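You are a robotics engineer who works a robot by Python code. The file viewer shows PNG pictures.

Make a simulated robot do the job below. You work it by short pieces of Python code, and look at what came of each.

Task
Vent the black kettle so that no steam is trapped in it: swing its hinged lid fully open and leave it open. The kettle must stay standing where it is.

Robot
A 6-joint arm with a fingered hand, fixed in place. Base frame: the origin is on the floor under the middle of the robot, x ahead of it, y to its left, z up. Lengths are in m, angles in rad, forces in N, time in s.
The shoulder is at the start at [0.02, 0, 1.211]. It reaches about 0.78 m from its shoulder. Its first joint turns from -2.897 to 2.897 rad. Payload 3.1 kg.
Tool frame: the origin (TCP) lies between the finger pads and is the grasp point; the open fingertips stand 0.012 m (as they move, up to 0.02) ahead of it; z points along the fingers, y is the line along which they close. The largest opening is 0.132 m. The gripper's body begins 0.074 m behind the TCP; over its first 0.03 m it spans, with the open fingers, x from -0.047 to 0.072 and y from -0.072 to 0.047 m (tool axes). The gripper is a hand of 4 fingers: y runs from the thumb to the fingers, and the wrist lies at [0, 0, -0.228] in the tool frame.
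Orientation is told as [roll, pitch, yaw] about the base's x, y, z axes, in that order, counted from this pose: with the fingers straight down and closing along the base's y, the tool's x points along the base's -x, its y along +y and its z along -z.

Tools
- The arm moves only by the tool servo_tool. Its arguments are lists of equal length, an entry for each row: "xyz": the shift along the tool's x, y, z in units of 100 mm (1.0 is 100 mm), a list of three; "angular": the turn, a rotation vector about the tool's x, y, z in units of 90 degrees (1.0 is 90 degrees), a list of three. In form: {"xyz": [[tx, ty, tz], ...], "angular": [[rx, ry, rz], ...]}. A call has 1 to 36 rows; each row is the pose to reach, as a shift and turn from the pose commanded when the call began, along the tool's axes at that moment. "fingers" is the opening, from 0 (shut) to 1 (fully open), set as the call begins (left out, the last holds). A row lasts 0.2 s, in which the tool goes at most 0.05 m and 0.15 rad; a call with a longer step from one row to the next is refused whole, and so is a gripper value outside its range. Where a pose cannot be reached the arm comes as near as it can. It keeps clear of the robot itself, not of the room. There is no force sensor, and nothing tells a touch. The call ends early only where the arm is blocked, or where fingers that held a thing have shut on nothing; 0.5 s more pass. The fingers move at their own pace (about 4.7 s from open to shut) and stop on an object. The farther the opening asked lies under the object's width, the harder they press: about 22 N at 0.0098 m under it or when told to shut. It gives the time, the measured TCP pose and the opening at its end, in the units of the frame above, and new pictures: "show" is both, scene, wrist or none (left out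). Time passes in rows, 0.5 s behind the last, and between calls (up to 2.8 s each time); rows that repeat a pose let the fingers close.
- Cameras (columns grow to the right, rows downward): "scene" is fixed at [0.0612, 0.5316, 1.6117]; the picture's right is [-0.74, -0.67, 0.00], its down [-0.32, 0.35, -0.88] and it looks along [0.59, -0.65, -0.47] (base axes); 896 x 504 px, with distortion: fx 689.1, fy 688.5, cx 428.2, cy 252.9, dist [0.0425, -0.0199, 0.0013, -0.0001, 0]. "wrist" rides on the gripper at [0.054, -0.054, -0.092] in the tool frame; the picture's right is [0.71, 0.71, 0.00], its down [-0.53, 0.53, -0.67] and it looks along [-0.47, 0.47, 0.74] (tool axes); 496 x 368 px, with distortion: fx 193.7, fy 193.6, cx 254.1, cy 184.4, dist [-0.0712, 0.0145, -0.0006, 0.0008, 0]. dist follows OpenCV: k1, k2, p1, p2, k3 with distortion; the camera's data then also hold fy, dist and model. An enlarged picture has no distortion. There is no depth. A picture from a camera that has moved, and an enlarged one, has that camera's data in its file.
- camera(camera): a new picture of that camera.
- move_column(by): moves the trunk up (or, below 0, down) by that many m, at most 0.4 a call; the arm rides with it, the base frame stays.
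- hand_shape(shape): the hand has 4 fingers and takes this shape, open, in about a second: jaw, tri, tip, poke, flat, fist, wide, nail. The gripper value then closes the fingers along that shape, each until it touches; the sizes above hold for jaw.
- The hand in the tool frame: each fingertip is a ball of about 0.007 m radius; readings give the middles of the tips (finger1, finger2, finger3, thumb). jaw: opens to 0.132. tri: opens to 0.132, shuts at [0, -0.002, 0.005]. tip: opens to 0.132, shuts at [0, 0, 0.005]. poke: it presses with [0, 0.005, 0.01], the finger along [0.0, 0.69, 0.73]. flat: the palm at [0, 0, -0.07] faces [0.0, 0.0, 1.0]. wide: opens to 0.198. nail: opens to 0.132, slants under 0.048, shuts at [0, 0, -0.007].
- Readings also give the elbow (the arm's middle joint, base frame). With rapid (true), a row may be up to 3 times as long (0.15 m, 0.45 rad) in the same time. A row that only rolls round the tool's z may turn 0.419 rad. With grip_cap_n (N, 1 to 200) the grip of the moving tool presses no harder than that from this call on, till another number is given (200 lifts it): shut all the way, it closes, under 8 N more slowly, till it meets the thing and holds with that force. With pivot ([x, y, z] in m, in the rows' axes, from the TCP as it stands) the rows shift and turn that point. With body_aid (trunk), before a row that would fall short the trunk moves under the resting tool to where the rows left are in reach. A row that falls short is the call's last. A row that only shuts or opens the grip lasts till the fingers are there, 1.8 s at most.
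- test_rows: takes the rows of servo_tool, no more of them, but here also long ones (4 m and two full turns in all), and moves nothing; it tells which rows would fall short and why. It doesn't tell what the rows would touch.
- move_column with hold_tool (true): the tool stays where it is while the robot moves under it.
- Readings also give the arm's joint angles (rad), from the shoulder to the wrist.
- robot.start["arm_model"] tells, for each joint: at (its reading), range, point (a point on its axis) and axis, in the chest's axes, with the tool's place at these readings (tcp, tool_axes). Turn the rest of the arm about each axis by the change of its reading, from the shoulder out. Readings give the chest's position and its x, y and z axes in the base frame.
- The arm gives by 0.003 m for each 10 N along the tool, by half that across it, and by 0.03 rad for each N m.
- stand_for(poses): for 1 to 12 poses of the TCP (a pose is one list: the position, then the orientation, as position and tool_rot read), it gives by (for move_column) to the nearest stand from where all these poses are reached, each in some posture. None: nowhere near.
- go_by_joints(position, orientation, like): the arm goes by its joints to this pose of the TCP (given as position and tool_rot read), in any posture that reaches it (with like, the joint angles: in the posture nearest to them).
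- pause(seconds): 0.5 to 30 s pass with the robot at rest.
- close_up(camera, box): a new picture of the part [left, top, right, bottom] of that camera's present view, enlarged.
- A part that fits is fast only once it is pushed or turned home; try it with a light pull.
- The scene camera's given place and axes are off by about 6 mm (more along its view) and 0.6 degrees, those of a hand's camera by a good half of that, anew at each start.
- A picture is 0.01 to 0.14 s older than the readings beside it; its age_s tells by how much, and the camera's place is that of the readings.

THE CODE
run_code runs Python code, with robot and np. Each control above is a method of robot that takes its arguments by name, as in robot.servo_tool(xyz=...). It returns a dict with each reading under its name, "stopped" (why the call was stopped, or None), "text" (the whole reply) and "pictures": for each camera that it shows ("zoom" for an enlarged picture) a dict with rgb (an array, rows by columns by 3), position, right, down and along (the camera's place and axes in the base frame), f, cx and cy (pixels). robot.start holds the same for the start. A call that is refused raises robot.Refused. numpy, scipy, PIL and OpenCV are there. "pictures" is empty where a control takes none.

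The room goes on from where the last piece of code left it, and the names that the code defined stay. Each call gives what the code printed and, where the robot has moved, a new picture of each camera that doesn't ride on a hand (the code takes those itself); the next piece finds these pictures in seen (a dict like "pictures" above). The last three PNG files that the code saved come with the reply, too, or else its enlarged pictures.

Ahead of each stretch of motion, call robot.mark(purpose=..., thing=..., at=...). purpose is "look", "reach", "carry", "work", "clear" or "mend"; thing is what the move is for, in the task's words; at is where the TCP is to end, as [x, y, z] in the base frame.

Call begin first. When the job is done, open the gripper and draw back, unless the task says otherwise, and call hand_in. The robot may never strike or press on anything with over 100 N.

Request:
begin()

```text
The code runs in /workdir/runs/start0.
time_s: 0.0
position: [0.308, 0.1361, 1.3827]
tool_rot: [-0.001, -0.002, -0.001]
finger_gap: 0.132
shape: jaw
fingertips: [[0.0721, 0.0004, 0.0055], [0.0006, 0.0717, 0.0051], [-0.0721, -0.0006, 0.0048], [0.0003, -0.0734, 0.0049]]
joint angles: [-0.438, 0.176, 0.0, 0.998, 0.0, 1.967, -1.133]
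elbow: [0.0947, 0.0352, 1.4762]
trunk travel left (down, up): [-0.335, 0.05]
chest position: [0.0004, 0.0013, 1.2107]
chest axes: [[1.0, 0.0004, -0.0008], [-0.0004, 1.0, -0.001], [0.0008, 0.001, 1.0]]
at 0 s; pictures: scene
```

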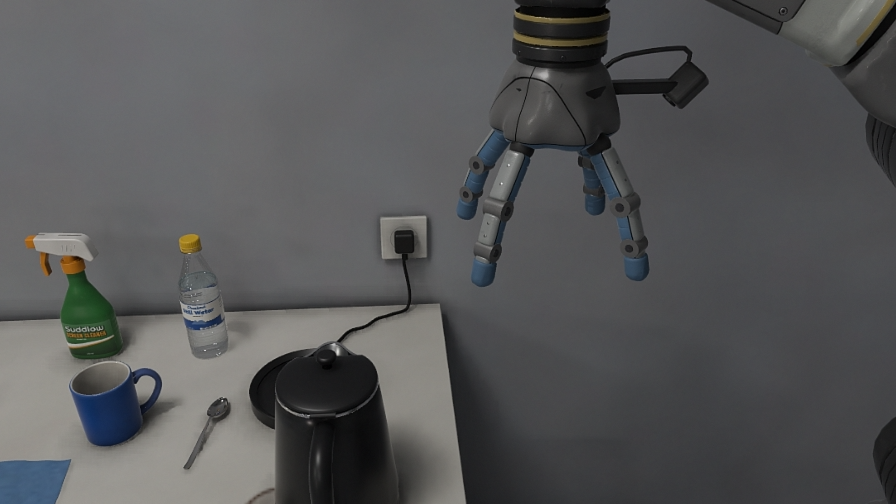

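```python
from PIL import Image
print(robot.start.keys())
print(robot.start['arm_model'])
w=robot.camera(camera='wrist')
print(w['text'])
p=w['pictures']['wrist']
print({k:v for k,v in p.items() if k!='rgb'})
Image.fromarray(p['rgb']).resize((992,736),Image.LANCZOS).save('w0.png')
z=robot.close_up(camera='scene',box=[230,320,430,504])
print(z['text'])
pz=z['pictures']['zoom']
print({k:v for k,v in pz.items() if k!='rgb'}, pz['rgb'].shape)
Image.fromarray(pz['rgb']).save('z0.png')
w0=p; z0=pz
```

```text
dict_keys(['stopped', 'text', 'time_s', 'position', 'tool_rot', 'finger_gap', 'shape', 'fingertips', 'joint angles', 'elbow', 'trunk travel left (down, up)', 'chest position', 'chest axes', 'pictures', 'arm_model'])
{'at': [-0.43808, 0.17663, 0.0, 0.9978, 0.0, 1.96734, -1.13272], 'range': [[-2.86234, 2.86234], [-1.46608, 2.05949], [0.0, 0.0], [0.03491, 2.56563], [-2.86234, 2.86234], [-2.00713, 2.00713], [-3.00197, 3.00197]], 'point': [[0.0192, -0.0011, -0.1504], [0.0191, -0.0013, 0.0007], [0.0321, 0.0048, 0.0819], [0.0925, 0.033, 0.2653], [0.153, 0.0612, 0.3298], [0.3065, 0.1331, 0.401], [0.3065, 0.1332, 0.331]], 'axis': [[0.0008, 0.001, -1.0], [-0.4242, 0.9056, 0.0006], [0.0, 0.0, 0.0], [-0.4242, 0.9056, 0.0006], [0.835, 0.3909, 0.3872], [-0.4242, 0.9056, 0.0007], [0.0007, 0.0011, -1.0]], 'slides': [False, False, False, False, False, False, False], 'tcp': [0.3066, 0.1333, 0.1731], 'tool_axes': [[-1.0, -0.0001, -0.0007], [-0.0001, 1.0, 0.0011], [0.0007, 0.0011, -1.0]]}
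taken
{'position': array([0.2548, 0.0824, 1.4734]), 'right': array([-0.7084,  0.7059,  0.0018]), 'down': array([0.5261, 0.5264, 0.6679]), 'along': array([ 0.4705,  0.474 , -0.7443]), 'f': 193.7, 'cx': 254.1, 'cy': 184.4, 'fy': 193.6, 'dist': array([-0.0712,  0.0145, -0.0006,  0.0008,  0.    ]), 'model': 'radial', 'age_s': 0.019}
2.77 times; it has an f, cx and cy of its own
{'position': array([0.0612, 0.5316, 1.6117]), 'right': array([-0.7391, -0.6736,  0.    ]), 'down': array([-0.3168,  0.3476, -0.8825]), 'along': array([ 0.5945, -0.6522, -0.4703]), 'f': 1905.5, 'cx': 718.3, 'cy': -184.7, 'age_s': 0.028} (506, 896, 3)
at 0 s; pictures: w0.png, z0.png
```

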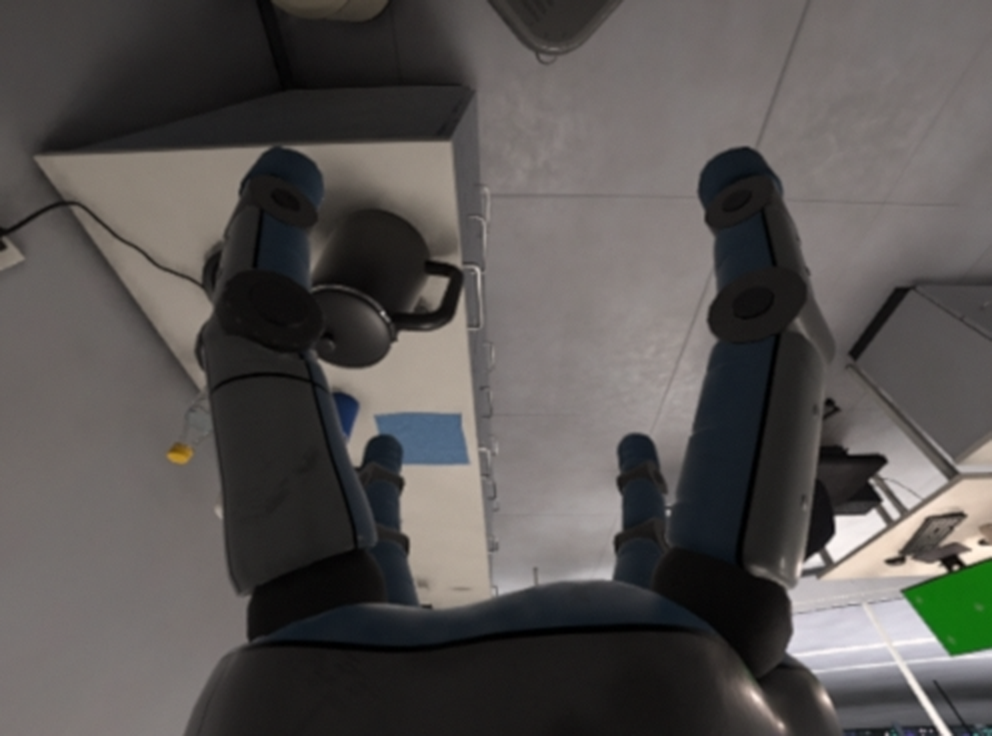

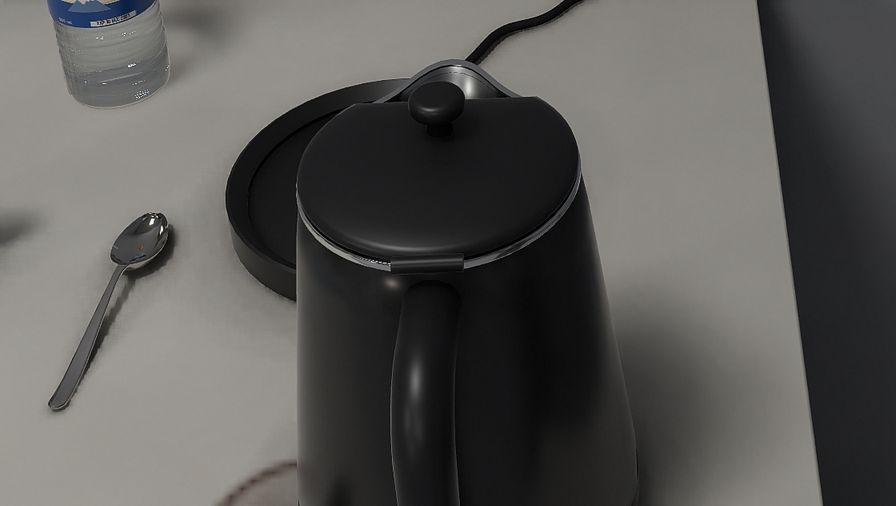

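```python
def bright(rgb,g=0.55):
    return (255*(rgb/255.)**g).astype(np.uint8)
z=robot.close_up(camera='scene',box=[262,335,398,425]); z1=z['pictures']['zoom']; print(z['text'],{k:v for k,v in z1.items() if k!='rgb'},z1['rgb'].shape)
Image.fromarray(bright(z1['rgb'])).save('z1.png')
z=robot.close_up(camera='wrist',box=[135,95,245,195]); z2=z['pictures']['zoom']; print(z['text'],{k:v for k,v in z2.items() if k!='rgb'},z2['rgb'].shape)
Image.fromarray(bright(z2['rgb'])).resize((z2['rgb'].shape[1]*2,z2['rgb'].shape[0]*2),Image.LANCZOS).save('z2.png')
```

```text
5.63 times; it has an f, cx and cy of its own {'position': array([0.0612, 0.5316, 1.6117]), 'right': array([-0.7391, -0.6736,  0.    ]), 'down': array([-0.3168,  0.3476, -0.8825]), 'along': array([ 0.5945, -0.6522, -0.4703]), 'f': 3879.4, 'cx': 999.0, 'cy': -460.7, 'age_s': 0.028} (506, 896, 3)
3.54 times; it has an f, cx and cy of its own {'position': array([0.2548, 0.0824, 1.4734]), 'right': array([-0.7084,  0.7059,  0.0018]), 'down': array([0.5261, 0.5264, 0.6679]), 'along': array([ 0.4705,  0.474 , -0.7443]), 'f': 686.4, 'cx': 484.0, 'cy': 329.9, 'age_s': 0.019} (369, 496, 3)
at 0 s; pictures: z1.png, z2.png
```

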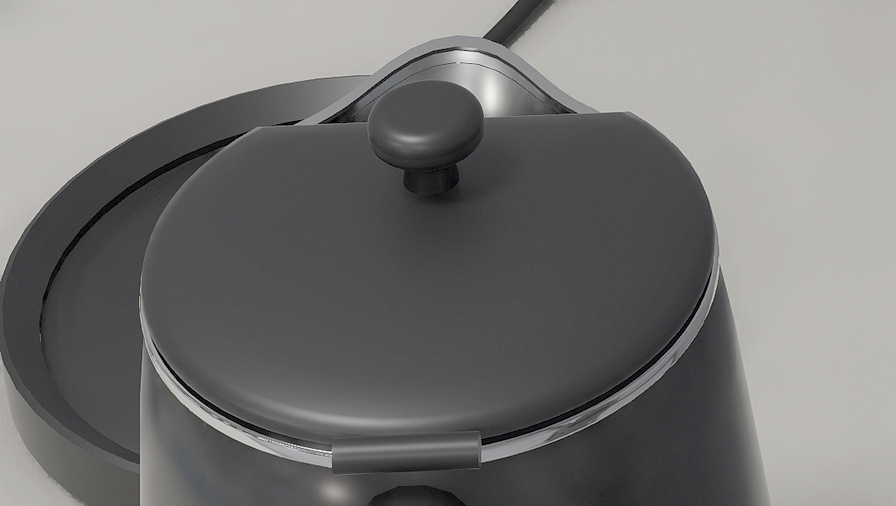

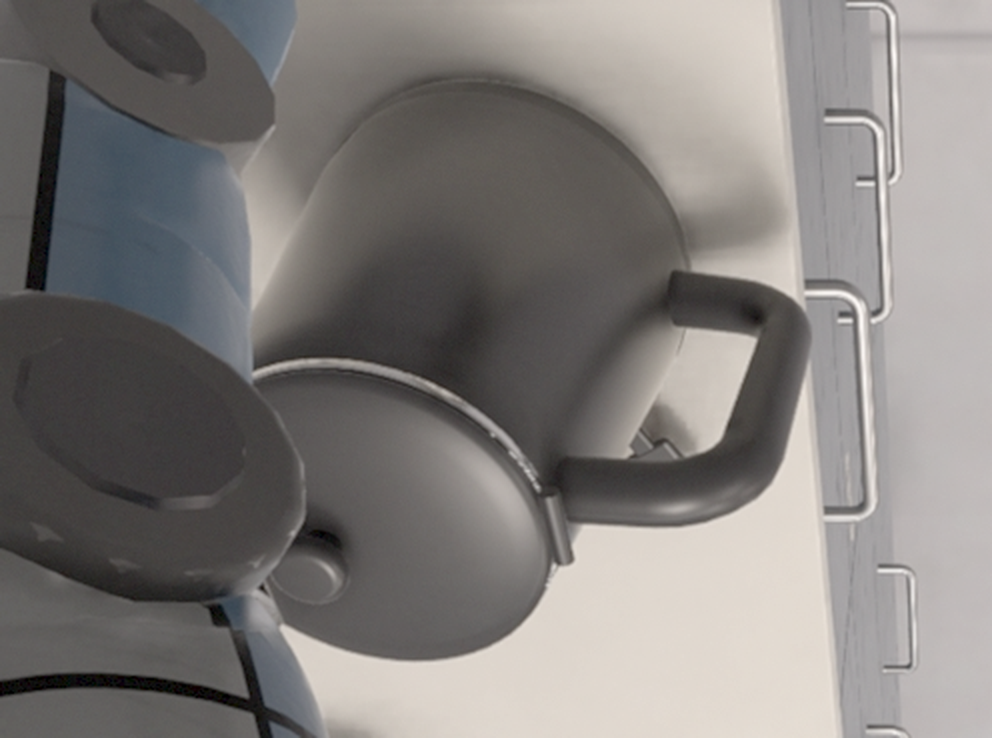

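```python
import cv2
def ray(p,u,v):
    if 'dist' in p:
        K=np.array([[p['f'],0,p['cx']],[0,p['fy'],p['cy']],[0,0,1]])
        x,y=cv2.undistortPoints(np.array([[[u,v]]],float),K,np.array(p['dist']))[0,0]
    else:
        x=(u-p['cx'])/p['f'];y=(v-p['cy'])/p['f']
    d=p['along']+x*p['right']+y*p['down']
    return np.array(p['position']),d/np.linalg.norm(d)
def tri(*rs):
    A=np.zeros((3,3));b=np.zeros(3)
    for o,d in rs:
        M=np.eye(3)-np.outer(d,d);A+=M;b+=M@o
    X=np.linalg.solve(A,b)
    return X,[round(float(np.linalg.norm(np.cross(X-o,d))),4) for o,d in rs]
def proj(p,X):
    X=np.atleast_2d(X)-p['position']
    c=np.stack([X@p['right'],X@p['down'],X@p['along']],1)
    if 'dist' in p:
        K=np.array([[p['f'],0,p['cx']],[0,p['fy'],p['cy']],[0,0,1]])
        return cv2.projectPoints(c,np.zeros(3),np.zeros(3),K,np.array(p['dist']))[0][:,0]
    return np.stack([p['cx']+p['f']*c[:,0]/c[:,2],p['cy']+p['f']*c[:,1]/c[:,2]],1)
def onz(r,z):
    o,d=r;return o+d*(z-o[2])/d[2]
np.set_printoptions(precision=4,suppress=True)
for n,a,b in [('ktop',(426,110),(302,573)),('kc',(426,123),(308,567)),('stem base',(431,183),(322,548)),('hL',(333,456),(564,562)),('hR',(481,449),(549,493))]:
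    print(n,*tri(ray(z1,*a),ray(z2,b[0]/2-.25,b[1]/2-.25)))
sc=robot.start['pictures']['scene']
print('table corner',*tri(ray(sc,440,304),ray(w0,35/2,157/2)))
print('bottle cap',*tri(ray(sc,190,241),ray(w0,179/2,454/2)))
print('cloth',*tri(ray(sc,71,460),ray(w0,375/2,415/2)))
P0=np.array(robot.start['position'])
for t in robot.start['fingertips']:
    X=P0+np.array([-t[0],t[1],-t[2]])
    print(proj(sc,X),proj(w0,X)*2)
```

```text
ktop [0.5955 0.1251 1.1267] [0.0022, 0.0022]
kc [0.595  0.1257 1.1237] [0.002, 0.002]
stem base [0.5953 0.1265 1.1101] [0.0037, 0.0037]
hL [0.5521 0.1887 1.101 ] [0.0033, 0.0033]
hR [0.5311 0.1688 1.102 ] [0.003, 0.003]
table corner [ 0.7924 -0.3017  0.913 ] [0.0021, 0.0021]
bottle cap [1.0062 0.06   1.1103] [0.0017, 0.0017]
cloth [0.9197 0.3324 0.9018] [0.004, 0.004]
[[629.0082 273.8642]] [[725.6045 175.5766]]
[[481.4815 276.5367]] [[634.2894 442.0046]]
[[466.6363 212.9357]] [[381.2259 443.0064]]
[[592.3552 210.418 ]] [[287.2605 169.7592]]
at 0 s; pictures: none, as the robot has not moved
```

```python
from scipy.spatial.transform import Rotation as Rot, Slerp
a=onz(ray(z1,333,456),1.103);b=onz(ray(z1,481,449.5),1.103);print(a,b,np.degrees(np.arctan2(*(a-b)[[1,0]])),np.linalg.norm(a-b))
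c=onz(ray(z1,258,127),1.105);d=onz(ray(z1,628,112),1.105);print(c,d,np.degrees(np.arctan2(*(c-d)[[1,0]])),np.linalg.norm(c-d))
m=(c+d)/2-(a+b)/2;print(m,np.degrees(np.arctan2(m[1],m[0])),np.linalg.norm(m))
print('spout',onz(ray(z1,462,37),1.103))
R0=np.diag([-1.,1,-1])
def Rof(rpy): return Rot.from_euler('xyz',rpy).as_matrix()@R0
def rpy(R): return Rot.from_matrix(R@R0).as_euler('xyz')
def rows(poses,cur):
    p0,Rc=cur
    return dict(xyz=[(Rc.T@(p-p0)*10).tolist() for p,R in poses],angular=[(Rot.from_matrix(Rc.T@R).as_rotvec()/(np.pi/2)).tolist() for p,R in poses])
H=np.array([0.5416,0.1788,1.1015]);K=np.array([0.595,0.1257,1.1237])
al=np.radians(45);ax=np.array([np.cos(al),np.sin(al),0]);er=np.array([np.sin(al),-np.cos(al),0])
Rg=Rof([0,0,al-np.pi/2])
def lidR(th): return Rot.from_rotvec(-ax*np.radians(th)).as_matrix()
def pose(th,ph): return H+lidR(th)@(K-H), lidR(ph)@Rg
cur=(np.array(robot.start['position']),Rof(robot.start['tool_rot']))
for ph0 in (0,-15,-25):
    ps=[(K+lidR(ph0)@[0,0,.06],lidR(ph0)@Rg)]+[pose(t,ph0+t*(55-ph0)/110) for t in range(0,121,15)]
    ps.append((ps[-1][0]-ps[-1][1][:,2]*.1,ps[-1][1]))
    print(ph0,robot.test_rows(**rows(ps,cur))['text'])
    print(robot.stand_for(poses=[list(p)+list(rpy(R)) for p,R in ps])['text'])
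print([p for p,R in ps])
```

```text
[0.5457 0.1911 1.103 ] [0.526  0.1706 1.103 ] 46.083605731220175 0.028430770354213934
[0.6381 0.1366 1.105 ] [0.5829 0.079  1.105 ] 46.22912549755195 0.0797394712709376
[ 0.0747 -0.073   0.002 ] -44.35953704584108 0.10449768103584496
spout [0.6332 0.0832 1.103 ]
0 would fall short: row 1, 2, 3, 4, 5 (row 1: the arm is stretched; short by 0.148 m and 0.332 rad; another posture of the arm reaches the last pose; with body_aid the robot looks for a place from which the rows are in reach)
fingertips at the last pose, as now bent (base frame): [[0.417, 0.302, 1.141], [0.493, 0.327, 1.204], [0.468, 0.251, 1.266], [0.391, 0.225, 1.204]]
by: None
-15 would fall short: row 1, 2, 3, 4, 5, 6 (row 1: joint 5 at its end (1 is at the shoulder); short by 0.211 m and 0.489 rad; another posture of the arm reaches the last pose; with body_aid the robot looks for a place from which the rows are in reach)
fingertips at the last pose, as now bent (base frame): [[0.417, 0.302, 1.139], [0.493, 0.328, 1.202], [0.466, 0.253, 1.265], [0.39, 0.225, 1.202]]
by: None
-25 would fall short: row 1, 2, 3, 4, 5, 6 (row 1: joint 5 at its end (1 is at the shoulder); short by 0.255 m and 0.611 rad; another posture of the arm reaches the last pose; with body_aid the robot looks for a place from which the rows are in reach)
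fingertips at the last pose, as now bent (base frame): [[0.417, 0.301, 1.137], [0.492, 0.329, 1.2], [0.465, 0.254, 1.264], [0.39, 0.226, 1.2]]
by: None
[array([0.6129, 0.1078, 1.1781]), array([0.595 , 0.1257, 1.1237]), array([0.5891, 0.1316, 1.1424]), array([0.58  , 0.1407, 1.1584]), array([0.5683, 0.1524, 1.1704]), array([0.5548, 0.1659, 1.1778]), array([0.5404, 0.1803, 1.18  ]), array([0.5261, 0.1946, 1.1768]), array([0.5128, 0.2079, 1.1685]), array([0.5015, 0.2192, 1.1556]), array([0.4389, 0.2818, 1.2021])]
at 0 s; pictures: scene
```

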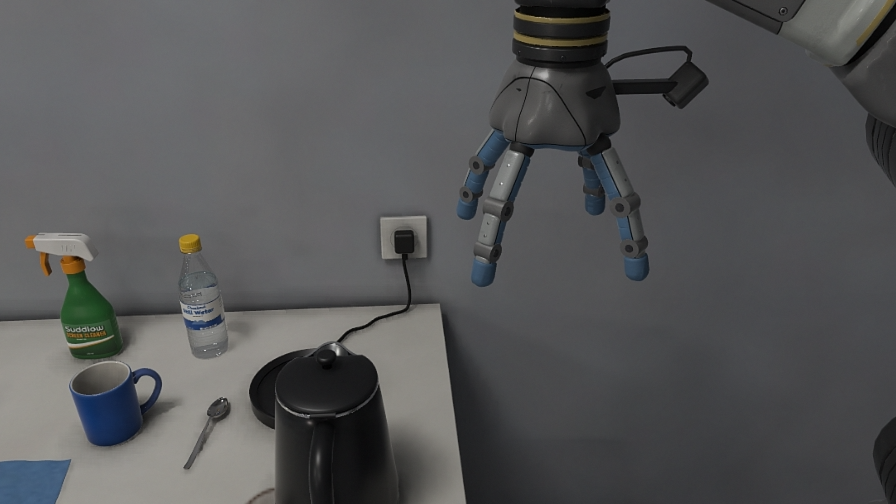

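```python
from scipy.optimize import least_squares
am=robot.start['arm_model'];CP=np.array(robot.start['chest position']);CA=np.array(robot.start['chest axes']).T
JI=[0,1,3,4,5,6];q0=np.array(am['at'])[JI];lim=np.array(am['range'])[JI]
def fk(q,dz=0,pts=False):
    R=np.eye(3);t=np.zeros(3);P=[]
    for k,j in enumerate(JI):
        a=np.array(am['axis'][j]);a=a/np.linalg.norm(a);p=np.array(am['point'][j])
        P.append(CP+CA@(R@p+t)+[0,0,dz])
        Rj=Rot.from_rotvec(a*(q[k]-q0[k])).as_matrix()
        t=t+R@(p-Rj@p);R=R@Rj
    X=CP+CA@(R@np.array(am['tcp'])+t)+[0,0,dz];RR=CA@R@np.array(am['tool_axes']).T
    return (X,RR,P) if pts else (X,RR)
def ik(p,R,q,dz=0):
    def f(q):
        X,RR=fk(q,dz);return np.r_[X-p,0.2*Rot.from_matrix(RR.T@R).as_rotvec()]
    s=least_squares(f,q);return s.x,np.linalg.norm(s.fun)
al=np.radians(45.8);ax=np.array([np.cos(al),np.sin(al),0]);er=np.array([np.sin(al),-np.cos(al),0]);ez=np.array([0,0,1.])
def onplane(r,p,n):
    o,d=r;return o+d*((p-o)@n)/(d@n)
for uv in [(565,490),(690,492),(745,465),(783,330),(755,305),(675,298)]:
    X=onplane(ray(z2,uv[0]/2,uv[1]/2),H,ax);print('handle',round((X-H)@er,3),round(X[2]-H[2],3))
def grasp(psi,beta):
    psi=np.radians(psi);beta=np.radians(beta)
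    d=-ax*np.cos(beta)+er*np.sin(beta)
    z=-(d*np.sin(psi)+ez*np.cos(psi));y=-(er*np.cos(beta)+ax*np.sin(beta));x=np.cross(y,z)
    return np.stack([x,y,z],1)
def line(a,b,n):
    s=Slerp([0,1],Rot.from_matrix([a[1],b[1]]))
    return [(a[0]+(b[0]-a[0])*t,s(t).as_matrix()) for t in np.linspace(0,1,n+1)[1:]]
for psi,beta in [(25,0),(30,0),(30,15)]:
    Rg=grasp(psi,beta);print('---',psi,beta,rpy(Rg))
    pre=(K-Rg[:,2]*.06,Rg)
    ps=line(cur,pre,4)+[pose(t,t) for t in range(0,121,10)]
    q=q0.copy()
    for p,R in ps:
        q,e=ik(p,R,q);print(np.round(q,2),round(e,4),np.round(fk(q,pts=True)[2][2],2),np.round(fk(q,pts=True)[2][4],2))
    print(robot.test_rows(**rows(ps,cur))['text'])
```

```text
handle 0.002 -0.017
handle -0.041 -0.015
handle -0.058 -0.031
handle -0.062 -0.128
handle -0.048 -0.149
handle -0.014 -0.156
--- 25 0 [ 0.     -0.4363  0.7994]
[-0.34  0.23  1.14  0.02  1.66 -1.43] 0.0 [0.11 0.03 1.47] [0.35 0.12 1.56]
[-0.24  0.34  1.19  0.08  1.4  -1.73] 0.0 [0.14 0.03 1.46] [0.4  0.09 1.5 ]
[-0.15  0.52  1.12  0.18  1.21 -2.05] 0.0 [0.18 0.03 1.43] [0.45 0.07 1.44]
[-0.08  0.8   0.88  0.31  1.15 -2.37] 0.0 [0.24 0.02 1.38] [0.51 0.04 1.38]
[-0.11  0.93  0.84  0.31  1.05 -2.37] 0.0 [0.26 0.03 1.35] [0.53 0.06 1.33]
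[-0.18  0.78  1.07  0.16  0.84 -2.31] 0.0 [0.23 0.04 1.38] [0.5  0.09 1.34]
[-0.25  0.68  1.25 -0.07  0.67 -2.16] 0.0 [0.21 0.05 1.4 ] [0.47 0.11 1.34]
[-0.33  0.6   1.4  -0.42  0.54 -1.86] 0.0 [0.19 0.06 1.42] [0.44 0.14 1.34]
[-0.41  0.56  1.52 -0.89  0.51 -1.45] 0.0 [0.18 0.07 1.43] [0.41 0.17 1.33]
[-0.5   0.54  1.62 -1.31  0.59 -1.07] 0.0 [0.17 0.08 1.43] [0.38 0.2  1.31]
[-0.58  0.56  1.7  -1.6   0.74 -0.81] 0.0 [0.17 0.1  1.43] [0.36 0.22 1.28]
[-0.65  0.61  1.75 -1.78  0.92 -0.66] 0.0 [0.17 0.11 1.42] [0.34 0.24 1.25]
[-0.7   0.68  1.77 -1.9   1.11 -0.58] 0.0 [0.17 0.13 1.4 ] [0.32 0.26 1.22]
[-0.75  0.78  1.77 -1.99  1.31 -0.53] 0.0 [0.18 0.15 1.38] [0.31 0.27 1.18]
[-0.77  0.9   1.74 -2.06  1.49 -0.52] 0.0 [0.19 0.16 1.36] [0.3  0.28 1.14]
[-0.78  1.02  1.69 -2.13  1.67 -0.53] 0.0 [0.2  0.18 1.33] [0.3  0.28 1.09]
[-0.76  1.16  1.61 -2.22  1.83 -0.57] 0.0 [0.21 0.18 1.29] [0.3  0.27 1.05]
every row is in reach
fingertips at the last pose, as now bent (base frame): [[0.477, 0.151, 1.173], [0.529, 0.191, 1.096], [0.53, 0.281, 1.143], [0.478, 0.241, 1.222]]
--- 30 0 [ 0.     -0.5236  0.7994]
[-0.33  0.2   1.19  0.02  1.62 -1.43] 0.0 [0.1  0.03 1.47] [0.35 0.11 1.56]
[-0.23  0.29  1.28  0.1   1.32 -1.75] 0.0 [0.13 0.03 1.46] [0.39 0.09 1.5 ]
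[-0.13  0.46  1.26  0.23  1.1  -2.1 ] 0.0 [0.17 0.02 1.44] [0.44 0.06 1.44]
[-0.05  0.71  1.08  0.42  1.   -2.49] 0.0 [0.22 0.01 1.4 ] [0.49 0.02 1.37]
[-0.09  0.86  1.01  0.42  0.91 -2.48] 0.0 [0.25 0.02 1.37] [0.52 0.04 1.32]
[-0.15  0.73  1.2   0.28  0.71 -2.43] 0.0 [0.23 0.03 1.39] [0.49 0.07 1.33]
[-0.22  0.63  1.36  0.05  0.53 -2.27] 0.0 [0.2  0.04 1.41] [0.46 0.1  1.33]
[-0.3   0.56  1.5  -0.37  0.4  -1.92] 0.0 [0.19 0.05 1.43] [0.43 0.13 1.33]
[-0.38  0.52  1.61 -0.99  0.38 -1.35] 0.0 [0.17 0.06 1.43] [0.4  0.15 1.32]
[-0.47  0.51  1.71 -1.5   0.48 -0.89] 0.0 [0.16 0.07 1.44] [0.38 0.18 1.3 ]
[-0.55  0.52  1.78 -1.78  0.66 -0.66] 0.0 [0.16 0.09 1.43] [0.35 0.2  1.28]
[-0.62  0.57  1.83 -1.94  0.86 -0.54] 0.0 [0.16 0.1  1.42] [0.33 0.22 1.25]
[-0.68  0.65  1.86 -2.03  1.07 -0.48] 0.0 [0.17 0.12 1.41] [0.32 0.24 1.21]
[-0.72  0.74  1.86 -2.1   1.27 -0.46] 0.0 [0.18 0.14 1.39] [0.3  0.25 1.18]
[-0.75  0.86  1.83 -2.16  1.47 -0.46] 0.0 [0.19 0.16 1.37] [0.3  0.26 1.14]
[-0.75  0.98  1.78 -2.23  1.65 -0.49] 0.0 [0.2  0.17 1.34] [0.3  0.26 1.1 ]
[-0.74  1.11  1.71 -2.31  1.81 -0.54] 0.0 [0.21 0.18 1.3 ] [0.3  0.26 1.06]
every row is in reach
fingertips at the last pose, as now bent (base frame): [[0.483, 0.15, 1.176], [0.53, 0.191, 1.096], [0.525, 0.283, 1.14], [0.478, 0.242, 1.221]]
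--- 30 15 [ 0.     -0.5236  1.0612]
[-0.31  0.21  1.18  0.05  1.63 -1.51] 0.0 [0.1  0.03 1.47] [0.35 0.11 1.56]
[-0.19  0.32  1.23  0.15  1.36 -1.91] 0.0 [0.14 0.02 1.46] [0.4  0.07 1.5 ]
[-0.09  0.53  1.14  0.32  1.21 -2.35] 0.0 [0.19 0.01 1.43] [0.46 0.04 1.44]
[ 0.    0.88  0.77  0.48  1.25 -2.73] 0.0 [0.25 0.   1.36] [0.52 0.   1.37]
[-0.05  0.99  0.75  0.48  1.15 -2.73] 0.0 [0.27 0.01 1.33] [0.54 0.03 1.32]
[-0.11  0.82  1.01  0.37  0.93 -2.73] 0.0 [0.24 0.02 1.37] [0.51 0.05 1.34]
[-0.18  0.7   1.2   0.21  0.73 -2.67] 0.0 [0.22 0.04 1.4 ] [0.48 0.08 1.34]
[-0.25  0.6   1.37 -0.05  0.55 -2.48] 0.0 [0.2  0.05 1.42] [0.45 0.11 1.34]
[-0.34  0.54  1.51 -0.48  0.44 -2.11] 0.0 [0.18 0.06 1.43] [0.42 0.14 1.34]
[-0.43  0.5   1.62 -1.05  0.44 -1.59] 0.0 [0.17 0.07 1.44] [0.39 0.17 1.32]
[-0.51  0.5   1.71 -1.49  0.55 -1.19] 0.0 [0.16 0.08 1.44] [0.37 0.2  1.3 ]
[-0.59  0.53  1.78 -1.74  0.73 -0.97] 0.0 [0.16 0.09 1.43] [0.34 0.22 1.28]
[-0.66  0.58  1.83 -1.89  0.93 -0.86] 0.0 [0.16 0.11 1.42] [0.32 0.24 1.24]
[-0.72  0.67  1.85 -1.99  1.13 -0.8 ] 0.0 [0.17 0.13 1.41] [0.31 0.25 1.21]
[-0.76  0.78  1.84 -2.06  1.33 -0.77] 0.0 [0.18 0.15 1.38] [0.3  0.26 1.17]
[-0.78  0.9   1.8  -2.13  1.52 -0.77] 0.0 [0.19 0.17 1.36] [0.29 0.27 1.12]
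[-0.78  1.03  1.74 -2.19  1.69 -0.8 ] 0.0 [0.2  0.18 1.32] [0.29 0.27 1.08]
every row is in reach
fingertips at the last pose, as now bent (base frame): [[0.479, 0.157, 1.19], [0.516, 0.178, 1.097], [0.529, 0.275, 1.126], [0.492, 0.254, 1.219]]
at 0 s; pictures: scene
```

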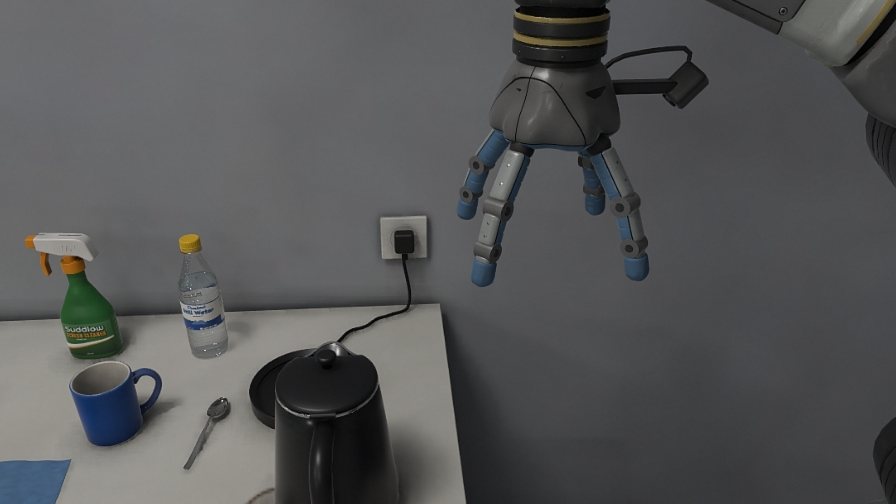

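```python
def ease(a,b,n):
    s=Slerp([0,1],Rot.from_matrix([a[1],b[1]]))
    ts=np.linspace(0,1,n+1)[1:];ts=ts*ts*(3-2*ts)
    return [(a[0]+(b[0]-a[0])*t,s(t).as_matrix()) for t in ts]
Rg=grasp(25,0)
pre=(K-Rg[:,2]*.045,Rg)
robot.mark(purpose='reach',thing="knob of the black kettle's lid",at=K.tolist())
r=robot.hand_shape(shape='tip');print(r['text'])
cur=(np.array(r['position']),Rof(r['tool_rot']))
ps=ease(cur,pre,15)
r=robot.servo_tool(**rows(ps,cur),fingers=0.38,show='both');print(r['text']);cur=pre
print(pre[0],rpy(Rg))
w1=r['pictures']['wrist'];r1=r
Image.fromarray(bright(w1['rgb'],.7)).resize((992,736),Image.LANCZOS).save('w1.png')
u,v=proj(w1,K)[0];print(u,v)
z3=robot.close_up(camera='wrist',box=[int(u-110),max(0,int(v-70)),int(u+110),int(v+95)])['pictures']['zoom']
Image.fromarray(bright(z3['rgb'])).resize((z3['rgb'].shape[1]*2,z3['rgb'].shape[0]*2),Image.LANCZOS).save('z3.png')
z4=robot.close_up(camera='scene',box=[230,270,450,430])['pictures']['zoom']
Image.fromarray(bright(z4['rgb'])).save('z4.png')
```

```text
time_s: 0.9
position: [0.3076, 0.1361, 1.3826]
tool_rot: [-0.001, 0.0, -0.001]
finger_gap: 0.1321
shape: tip
fingertips: [[0.0931, -0.0003, -0.0067], [0.0006, 0.0717, 0.0051], [-0.0938, 0.0005, -0.0071], [0.0003, -0.0734, 0.0049]]
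joint angles: [-0.44, 0.176, 0.0, 0.998, 0.0, 1.967, -1.131]
elbow: [0.0943, 0.0351, 1.4749]
trunk travel left (down, up): [-0.335, 0.05]
chest position: [0.0004, 0.0013, 1.2107]
chest axes: [[1.0, -0.0001, -0.0008], [0.0001, 1.0, -0.001], [0.0008, 0.001, 1.0]]
time_s: 4.4
position: [0.5832, 0.1111, 1.162]
tool_rot: [0.001, -0.435, 0.797]
finger_gap: 0.0501
shape: tip
fingertips: [[0.0916, -0.0004, -0.0064], [-0.0003, 0.0318, 0.0051], [-0.0914, -0.0001, -0.0064], [0.0002, -0.0318, 0.0043]]
joint angles: [-0.084, 0.82, 0.0, 0.887, 0.316, 1.117, -2.379]
elbow: [0.2451, 0.0193, 1.3759]
joints allow a turn about the tool's z of: [5.236, -0.524]
trunk travel left (down, up): [-0.335, 0.05]
chest position: [0.0022, 0.001, 1.2104]
chest axes: [[1.0, 0.0, -0.0015], [0.0, 1.0, -0.0009], [0.0015, 0.0009, 1.0]]
[0.5817 0.1121 1.1645] [ 0.     -0.4363  0.7994]
254.96439731804287 143.6794977841312
at 4 s; pictures: scene, w1.png, z3.png, z4.png
```

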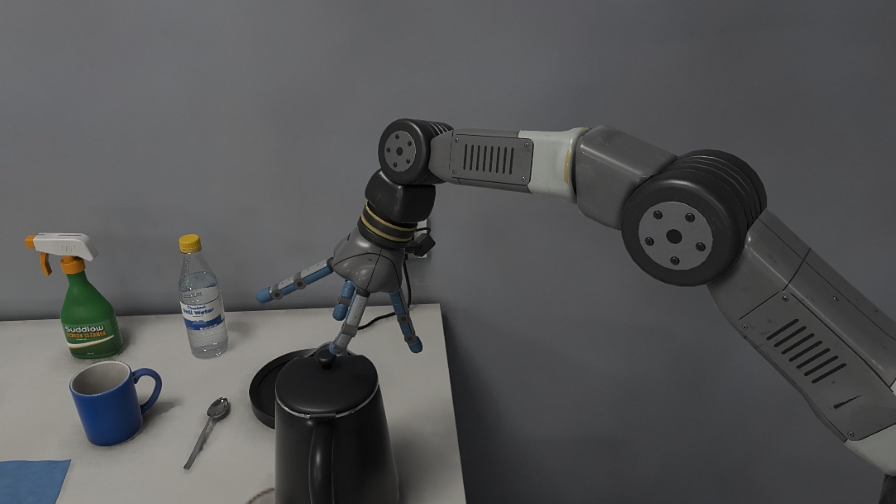

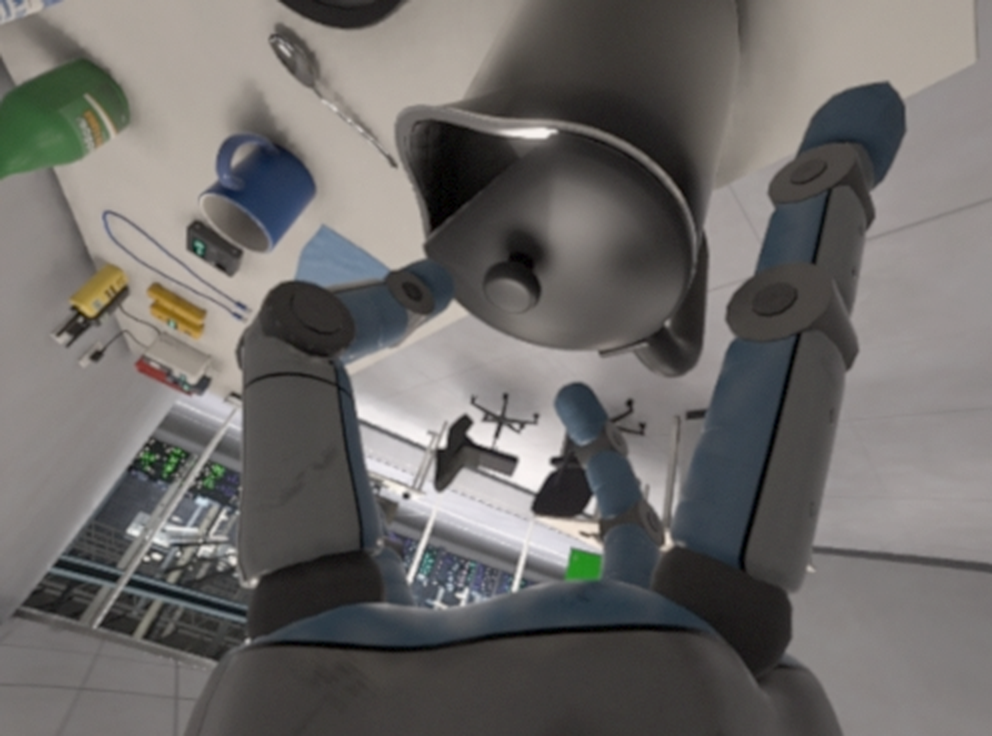

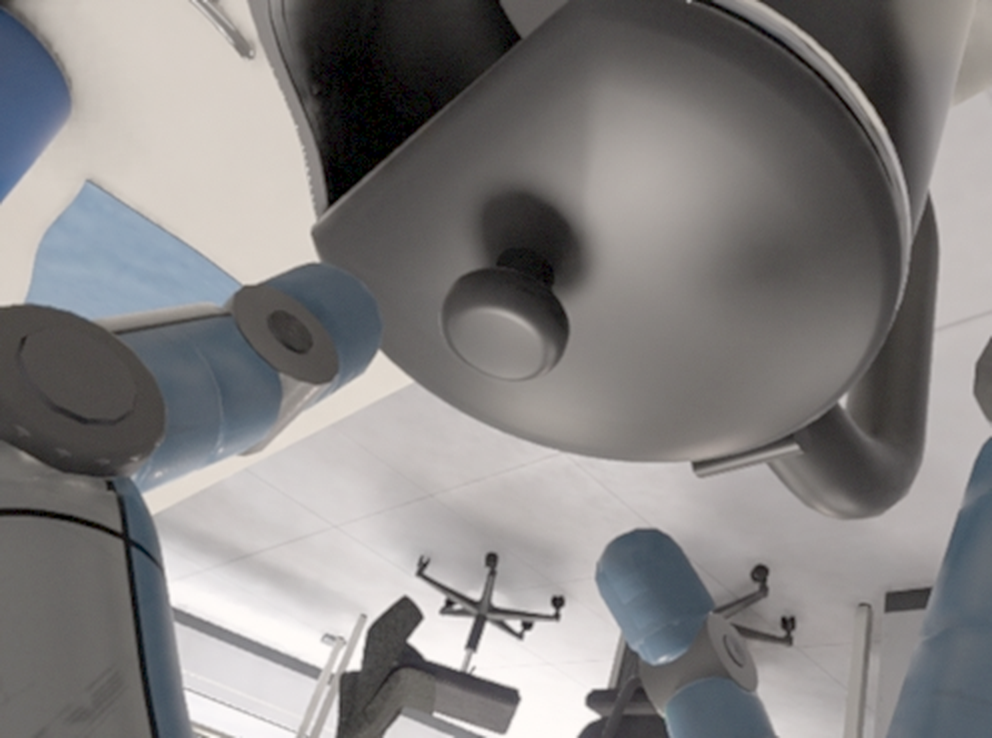

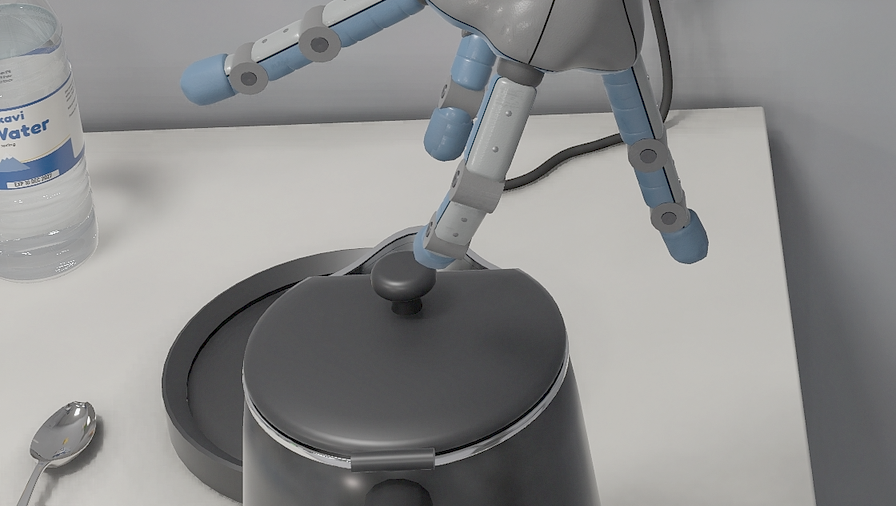

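```python
def adj(p,e):
    B=np.stack([p['right'],p['down'],p['along']],1);B2=B@Rot.from_rotvec(e[3:]).as_matrix()
    q=dict(p);q['position']=p['position']+B@e[:3];q['right'],q['down'],q['along']=B2.T;return q
def tips(r): return np.array(r['position'])+np.array(r['fingertips'])@Rof(r['tool_rot']).T
h=lambda u,v:(u/2-.25,v/2-.25)
T1=tips(r1);T0=tips(robot.start)
names=['K','hL','hR','cL','tc','cloth','cap']
X0=np.array([K,[.5521,.1887,1.101],[.5311,.1688,1.102],[.64,.135,1.105],[.7924,-.3017,.913],[.92,.332,.905],[1.006,.06,1.11]])
obs=[('s',z1,'K',(426,124),2),('w',z2,'K',h(308,567),1),('w',z3,'K',h(506,323),.7),
('s',z1,'hL',(333,456),2),('w',z2,'hL',h(564,562),1.5),('w',z3,'hL',h(697,470),1),
('s',z1,'hR',(481,449.5),2),('w',z2,'hR',h(549,493),1.5),('w',z3,'hR',h(799,448),1),
('s',z1,'cL',(258,127),4),('w',z3,'cL',h(313,230),2),
('s',sc,'tc',(440,304),1.5),('w',w0,'tc',h(35,157),1.5),
('s',sc,'cloth',(71,460),1),('w',w0,'cloth',h(375,415),1),('w',z3,'cloth',h(88,180),1),
('s',sc,'cap',(190,243),1),('w',w0,'cap',h(180,453),1),
('s',z4,T1[0],(688,243),4),('s',z4,T1[1],(436,247),4),('s',z4,T1[2],(203,84),4),('s',z4,T1[3],(444,141),4),
('w',z3,T1[1],h(640,571),4),('w',z3,T1[3],h(324,320),5)]
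def res(x,show=False):
    e={'s':x[:6],'w':x[6:12]};X=dict(zip(names,x[12:].reshape(-1,3)));out=[]
    for c,p,n,uv,s in obs:
        d=proj(adj(p,e[c]),X[n] if isinstance(n,str) else n)[0]-uv
        if show: print(c,n,d)
        out+=list(d/s)
    out+=list(x[:3]/[.005,.005,.008])+list(x[3:6]/.008)+list(x[6:9]/.003)+list(x[9:12]/.005)
    out.append((X['hL'][2]-X['hR'][2])/.0003)
    return np.array(out)
s=least_squares(res,np.r_[np.zeros(12),X0.ravel()]);res(s.x,True)
es,ew=s.x[:6],s.x[6:12];print(es,ew);XX=dict(zip(names,s.x[12:].reshape(-1,3)));print(XX)
print(np.sqrt(np.diag(np.linalg.inv(s.jac.T@s.jac)))[12:21])
Hn=(XX['hL']+XX['hR'])/2;d=XX['K']-Hn;print(Hn,d@er,d@ax,d[2],np.degrees(np.arctan2(d[1],d[0])),np.degrees(np.arctan2(*(XX['hL']-XX['hR'])[[1,0]])))
```

```text
s K [1.8149 1.6881]
w K [-0.0471 -0.4284]
w K [-0.5608  0.3295]
s hL [-0.4663 -1.1729]
w hL [ 0.2035 -0.1557]
w hL [0.393  0.3702]
s hR [-1.6128 -0.1424]
w hR [0.2898 0.3975]
w hR [ 0.9122 -1.0176]
s cL [0.3779 0.4265]
w cL [-0.2493  0.1363]
s tc [-0.1923 -0.2207]
w tc [ 0.1968 -0.3862]
s cloth [-0.2796 -0.2395]
w cloth [-1.3162  0.46  ]
w cloth [ 0.5441 -0.1589]
s cap [0.0337 0.1166]
w cap [-0.1073  0.2044]
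s [0.5236 0.0495 1.1292] [-1.2865 -0.4828]
s [0.5621 0.135  1.1575] [-0.0335 -3.4695]
s [0.6393 0.1684 1.2063] [1.9349 1.7898]
s [0.6071 0.0901 1.158 ] [2.4383 0.3829]
w [0.5621 0.135  1.1575] [-3.4653 -3.7273]
w [0.6071 0.0901 1.158 ] [3.7452 4.1469]
[-0.0023 -0.0004  0.0126 -0.004   0.0021  0.0155] [-0.001  -0.0017 -0.0014  0.0034  0.0042  0.0016]
{'K': array([0.5954, 0.1244, 1.1212]), 'hL': array([0.5523, 0.1879, 1.1003]), 'hR': array([0.532 , 0.1684, 1.1005]), 'cL': array([0.6452, 0.1316, 1.1004]), 'tc': array([ 0.8015, -0.3119,  0.8979]), 'cloth': array([0.924 , 0.3273, 0.9018]), 'cap': array([0.9989, 0.0586, 1.1085])}
[0.0007 0.0008 0.0008 0.0009 0.0008 0.0009 0.0009 0.0008 0.0009]
[0.5421 0.1782 1.1004] 0.0756579150973762 -0.0013604365339177388 0.020811712834983398 -45.230148296915495 43.81071537101448
at 4 s; pictures: none, as the robot has not moved
```

```python
K=XX['K'].copy();H=Hn.copy()
al=np.radians(44.7);ax=np.array([np.cos(al),np.sin(al),0]);er=np.array([np.sin(al),-np.cos(al),0])
Rg=grasp(25,0)
G=K-.0035*ez-.005*Rg[:,2]
off=np.array(r1['position'])-cur[0]   # reading minus command
robot.mark(purpose='reach',thing="knob of the black kettle's lid",at=G.tolist())
tgt=(G-off,Rg)
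r=robot.servo_tool(**rows(ease(cur,tgt,5),cur),fingers=0.31,show='wrist');cur=tgt;print(r['text'],G)
def look(tag,sbox=[230,270,450,430],wbox=[175,110,335,230]):
    a=robot.close_up(camera='wrist',box=wbox)['pictures']['zoom']
    Image.fromarray(bright(a['rgb'])).resize((a['rgb'].shape[1]*2,a['rgb'].shape[0]*2),Image.LANCZOS).save(f'{tag}_w.png')
    b=robot.close_up(camera='scene',box=sbox)['pictures']['zoom']
    Image.fromarray(bright(b['rgb'])).save(f'{tag}_s.png')
    return a,b
a2,b2=look('a2');r2=r
print(proj(adj(a2,ew),K)*2+.5,tips(r))
```

```text
time_s: 6.7
position: [0.5937, 0.1242, 1.1254]
tool_rot: [0.003, -0.432, 0.78]
finger_gap: 0.0403
shape: tip
fingertips: [[0.0954, -0.0005, -0.0097], [-0.0001, 0.0267, 0.0038], [-0.0914, -0.0001, -0.0064], [0.0005, -0.0273, 0.0047]]
joint angles: [-0.108, 0.89, 0.0, 0.894, 0.312, 1.033, -2.361]
elbow: [0.2519, 0.0262, 1.3574]
joints allow a turn about the tool's z of: [5.236, -0.524]
trunk travel left (down, up): [-0.335, 0.05]
chest position: [0.0022, 0.001, 1.2104]
chest axes: [[1.0, 0.0, -0.0015], [0.0, 1.0, -0.0009], [0.0015, 0.0009, 1.0]] [0.5939 0.123  1.1223]
[[481.5787 401.4465]] [[0.5296 0.06   1.0943]
 [0.5761 0.1443 1.1221]
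 [0.6509 0.1806 1.1695]
 [0.614  0.1059 1.1208]]
at 7 s; pictures: scene, a2_w.png, a2_s.png
```

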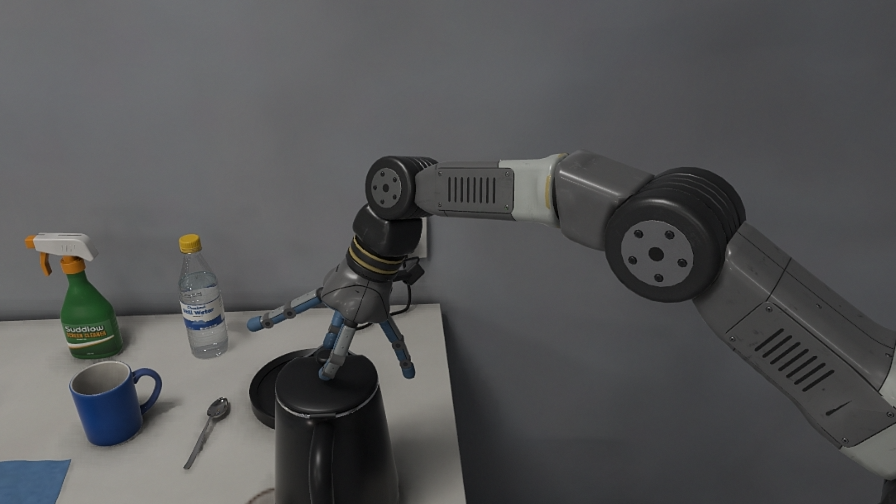

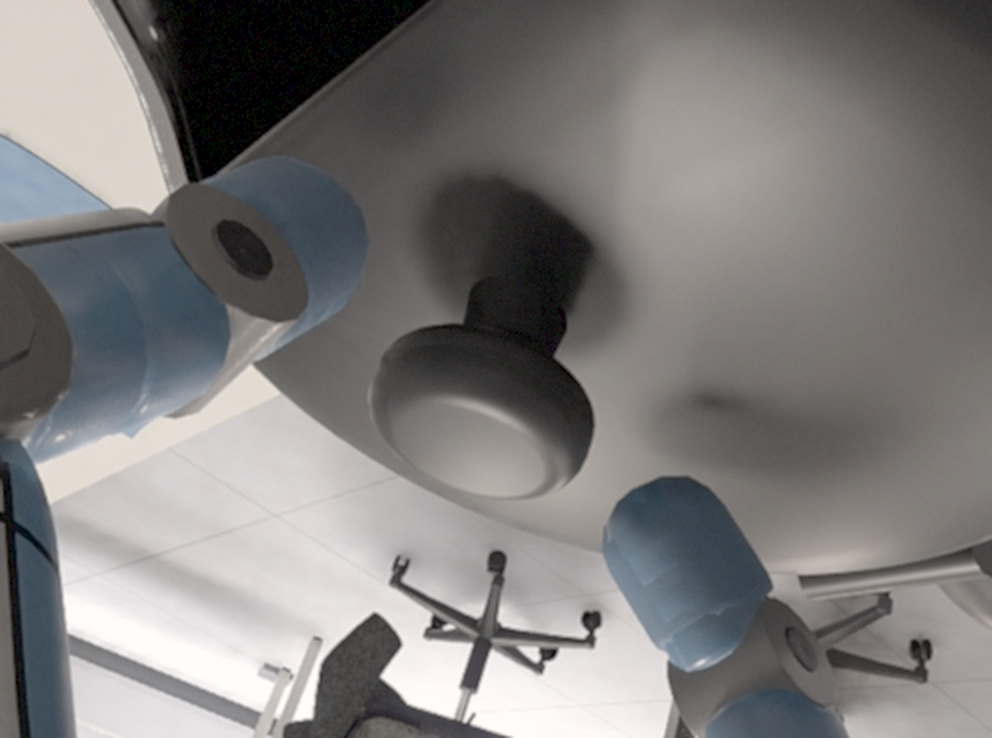

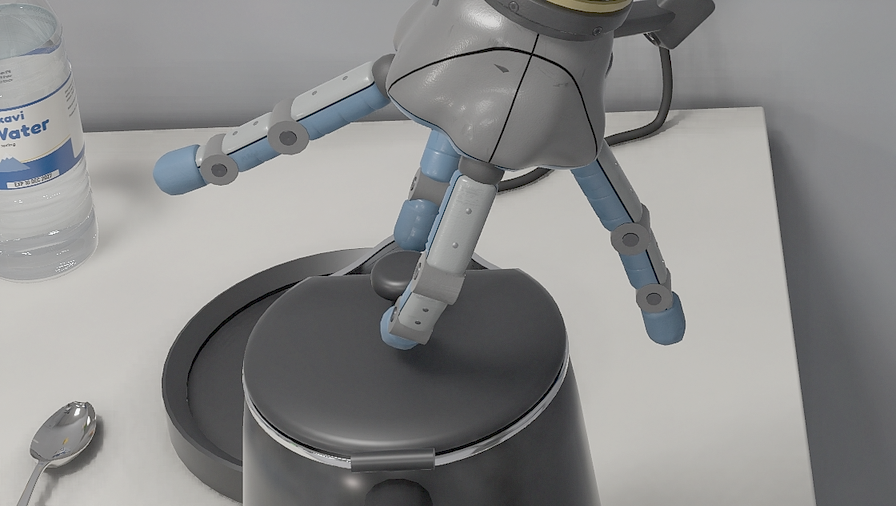

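```python
tgt=(cur[0]-.0027*ez+.001*er-.0005*ax,Rg)
r=robot.servo_tool(**rows([tgt]*6,cur),fingers=0.0,grip_cap_n=8);cur=tgt;print(r['text'],G,cur[0])
a3,b3=look('a3');r3=r
print(proj(adj(a3,ew),K)*2+.5,tips(r))
```

```text
time_s: 8.4
position: [0.592, 0.123, 1.123]
tool_rot: [0.005, -0.432, 0.78]
finger_gap: 0.0169
shape: tip
fingertips: [[0.09, -0.0002, -0.0053], [0.0001, 0.0154, 0.0046], [-0.0877, -0.0002, -0.0013], [0.0001, -0.0133, 0.0047]]
joint angles: [-0.105, 0.892, 0.0, 0.899, 0.316, 1.026, -2.367]
elbow: [0.2548, 0.0263, 1.3554]
joints allow a turn about the tool's z of: [5.236, -0.524]
trunk travel left (down, up): [-0.335, 0.05]
chest position: [0.0021, 0.0012, 1.2104]
chest axes: [[1.0, 0.0001, -0.0014], [-0.0001, 1.0, -0.0011], [0.0014, 0.0011, 1.0]] [0.5939 0.123  1.1223] [0.5928 0.1229 1.122 ]
[[474.7417 423.0648]] [[0.5325 0.0638 1.0901]
 [0.5824 0.1352 1.1189]
 [0.6484 0.1785 1.1609]
 [0.6027 0.1149 1.1186]]
at 8 s; pictures: scene, a3_w.png, a3_s.png
```

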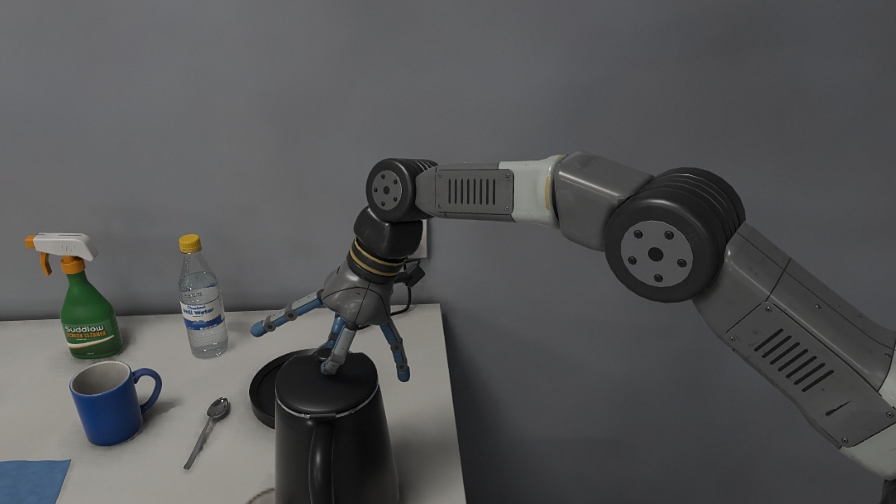

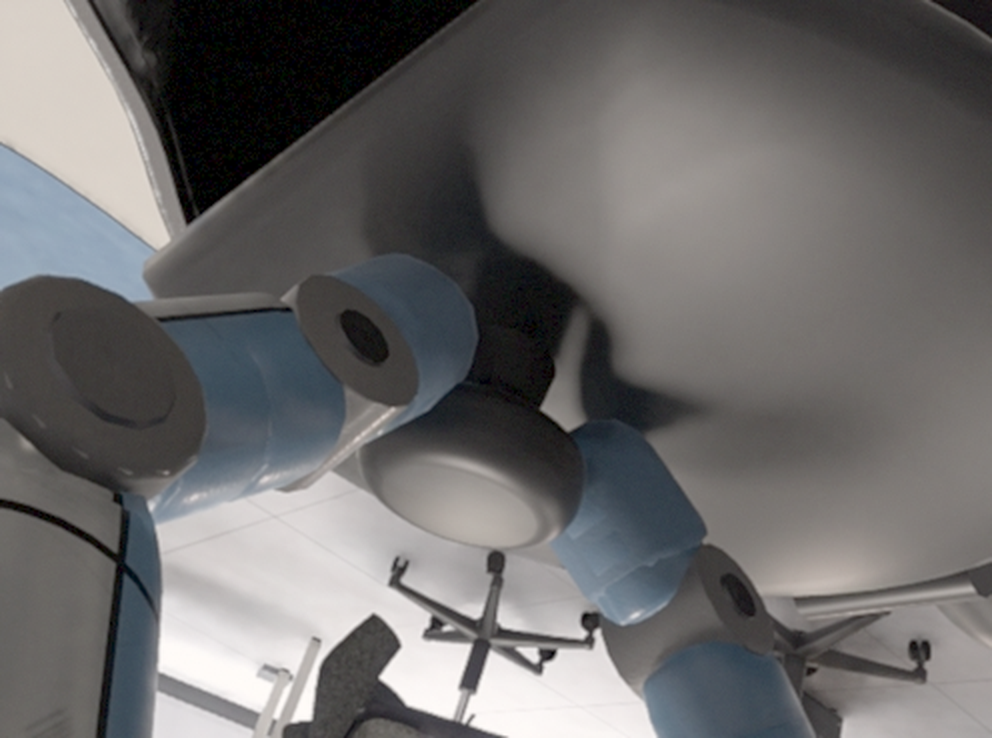

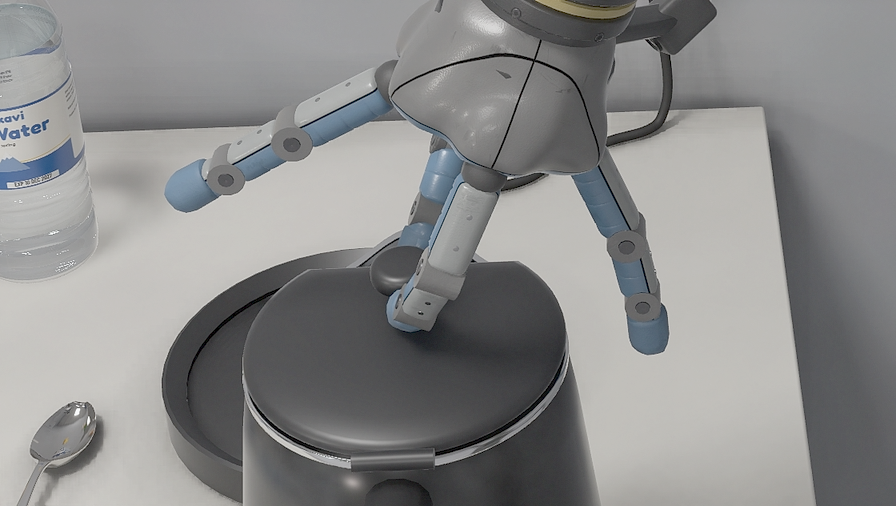

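```python
G0=cur[0].copy()
def arc(t): return H+lidR(t)@(G0-H), lidR(t)@Rg
v=np.r_[.25,.5,.75,np.ones(18),.75,.5,.25];ths=np.cumsum(v)/v.sum()*85
ps=[arc(t) for t in ths]
t=robot.test_rows(**rows(ps,cur))['text'];print(t)
if t.startswith('every'):
    robot.mark(purpose='work',thing="black kettle's hinged lid",at=ps[-1][0].tolist())
    r=robot.servo_tool(**rows(ps,cur));cur=ps[-1];print(r['text'],cur[0],rpy(cur[1]))
    a4,b4=look('a4',sbox=[230,290,450,450],wbox=[140,70,380,250]);r4=r
```

```text
every row is in reach
fingertips at the last pose, as now bent (base frame): [[0.494, 0.103, 1.175], [0.533, 0.185, 1.163], [0.558, 0.269, 1.181], [0.534, 0.184, 1.191]]
time_s: 13.7
position: [0.5307, 0.1862, 1.1773]
tool_rot: [-1.491, -0.038, 1.216]
finger_gap: 0.0153
shape: tip
fingertips: [[0.075, -0.0002, 0.0041], [-0.0002, 0.0158, 0.005], [-0.083, 0.0005, 0.0016], [0.0005, -0.0128, 0.0055]]
joint angles: [-0.726, 0.723, 0.0, 1.782, -1.932, 1.22, -0.553]
elbow: [0.1737, 0.1354, 1.3945]
joints allow a turn about the tool's z of: [3.491, -2.443]
trunk travel left (down, up): [-0.335, 0.05]
chest position: [0.0025, 0.0004, 1.2114]
chest axes: [[1.0, -0.0001, -0.002], [0.0001, 1.0, -0.0013], [0.002, 0.0013, 1.0]] [0.5295 0.1868 1.177 ] [-1.4917 -0.0368  1.215 ]
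at 14 s; pictures: scene, a4_w.png, a4_s.png
```

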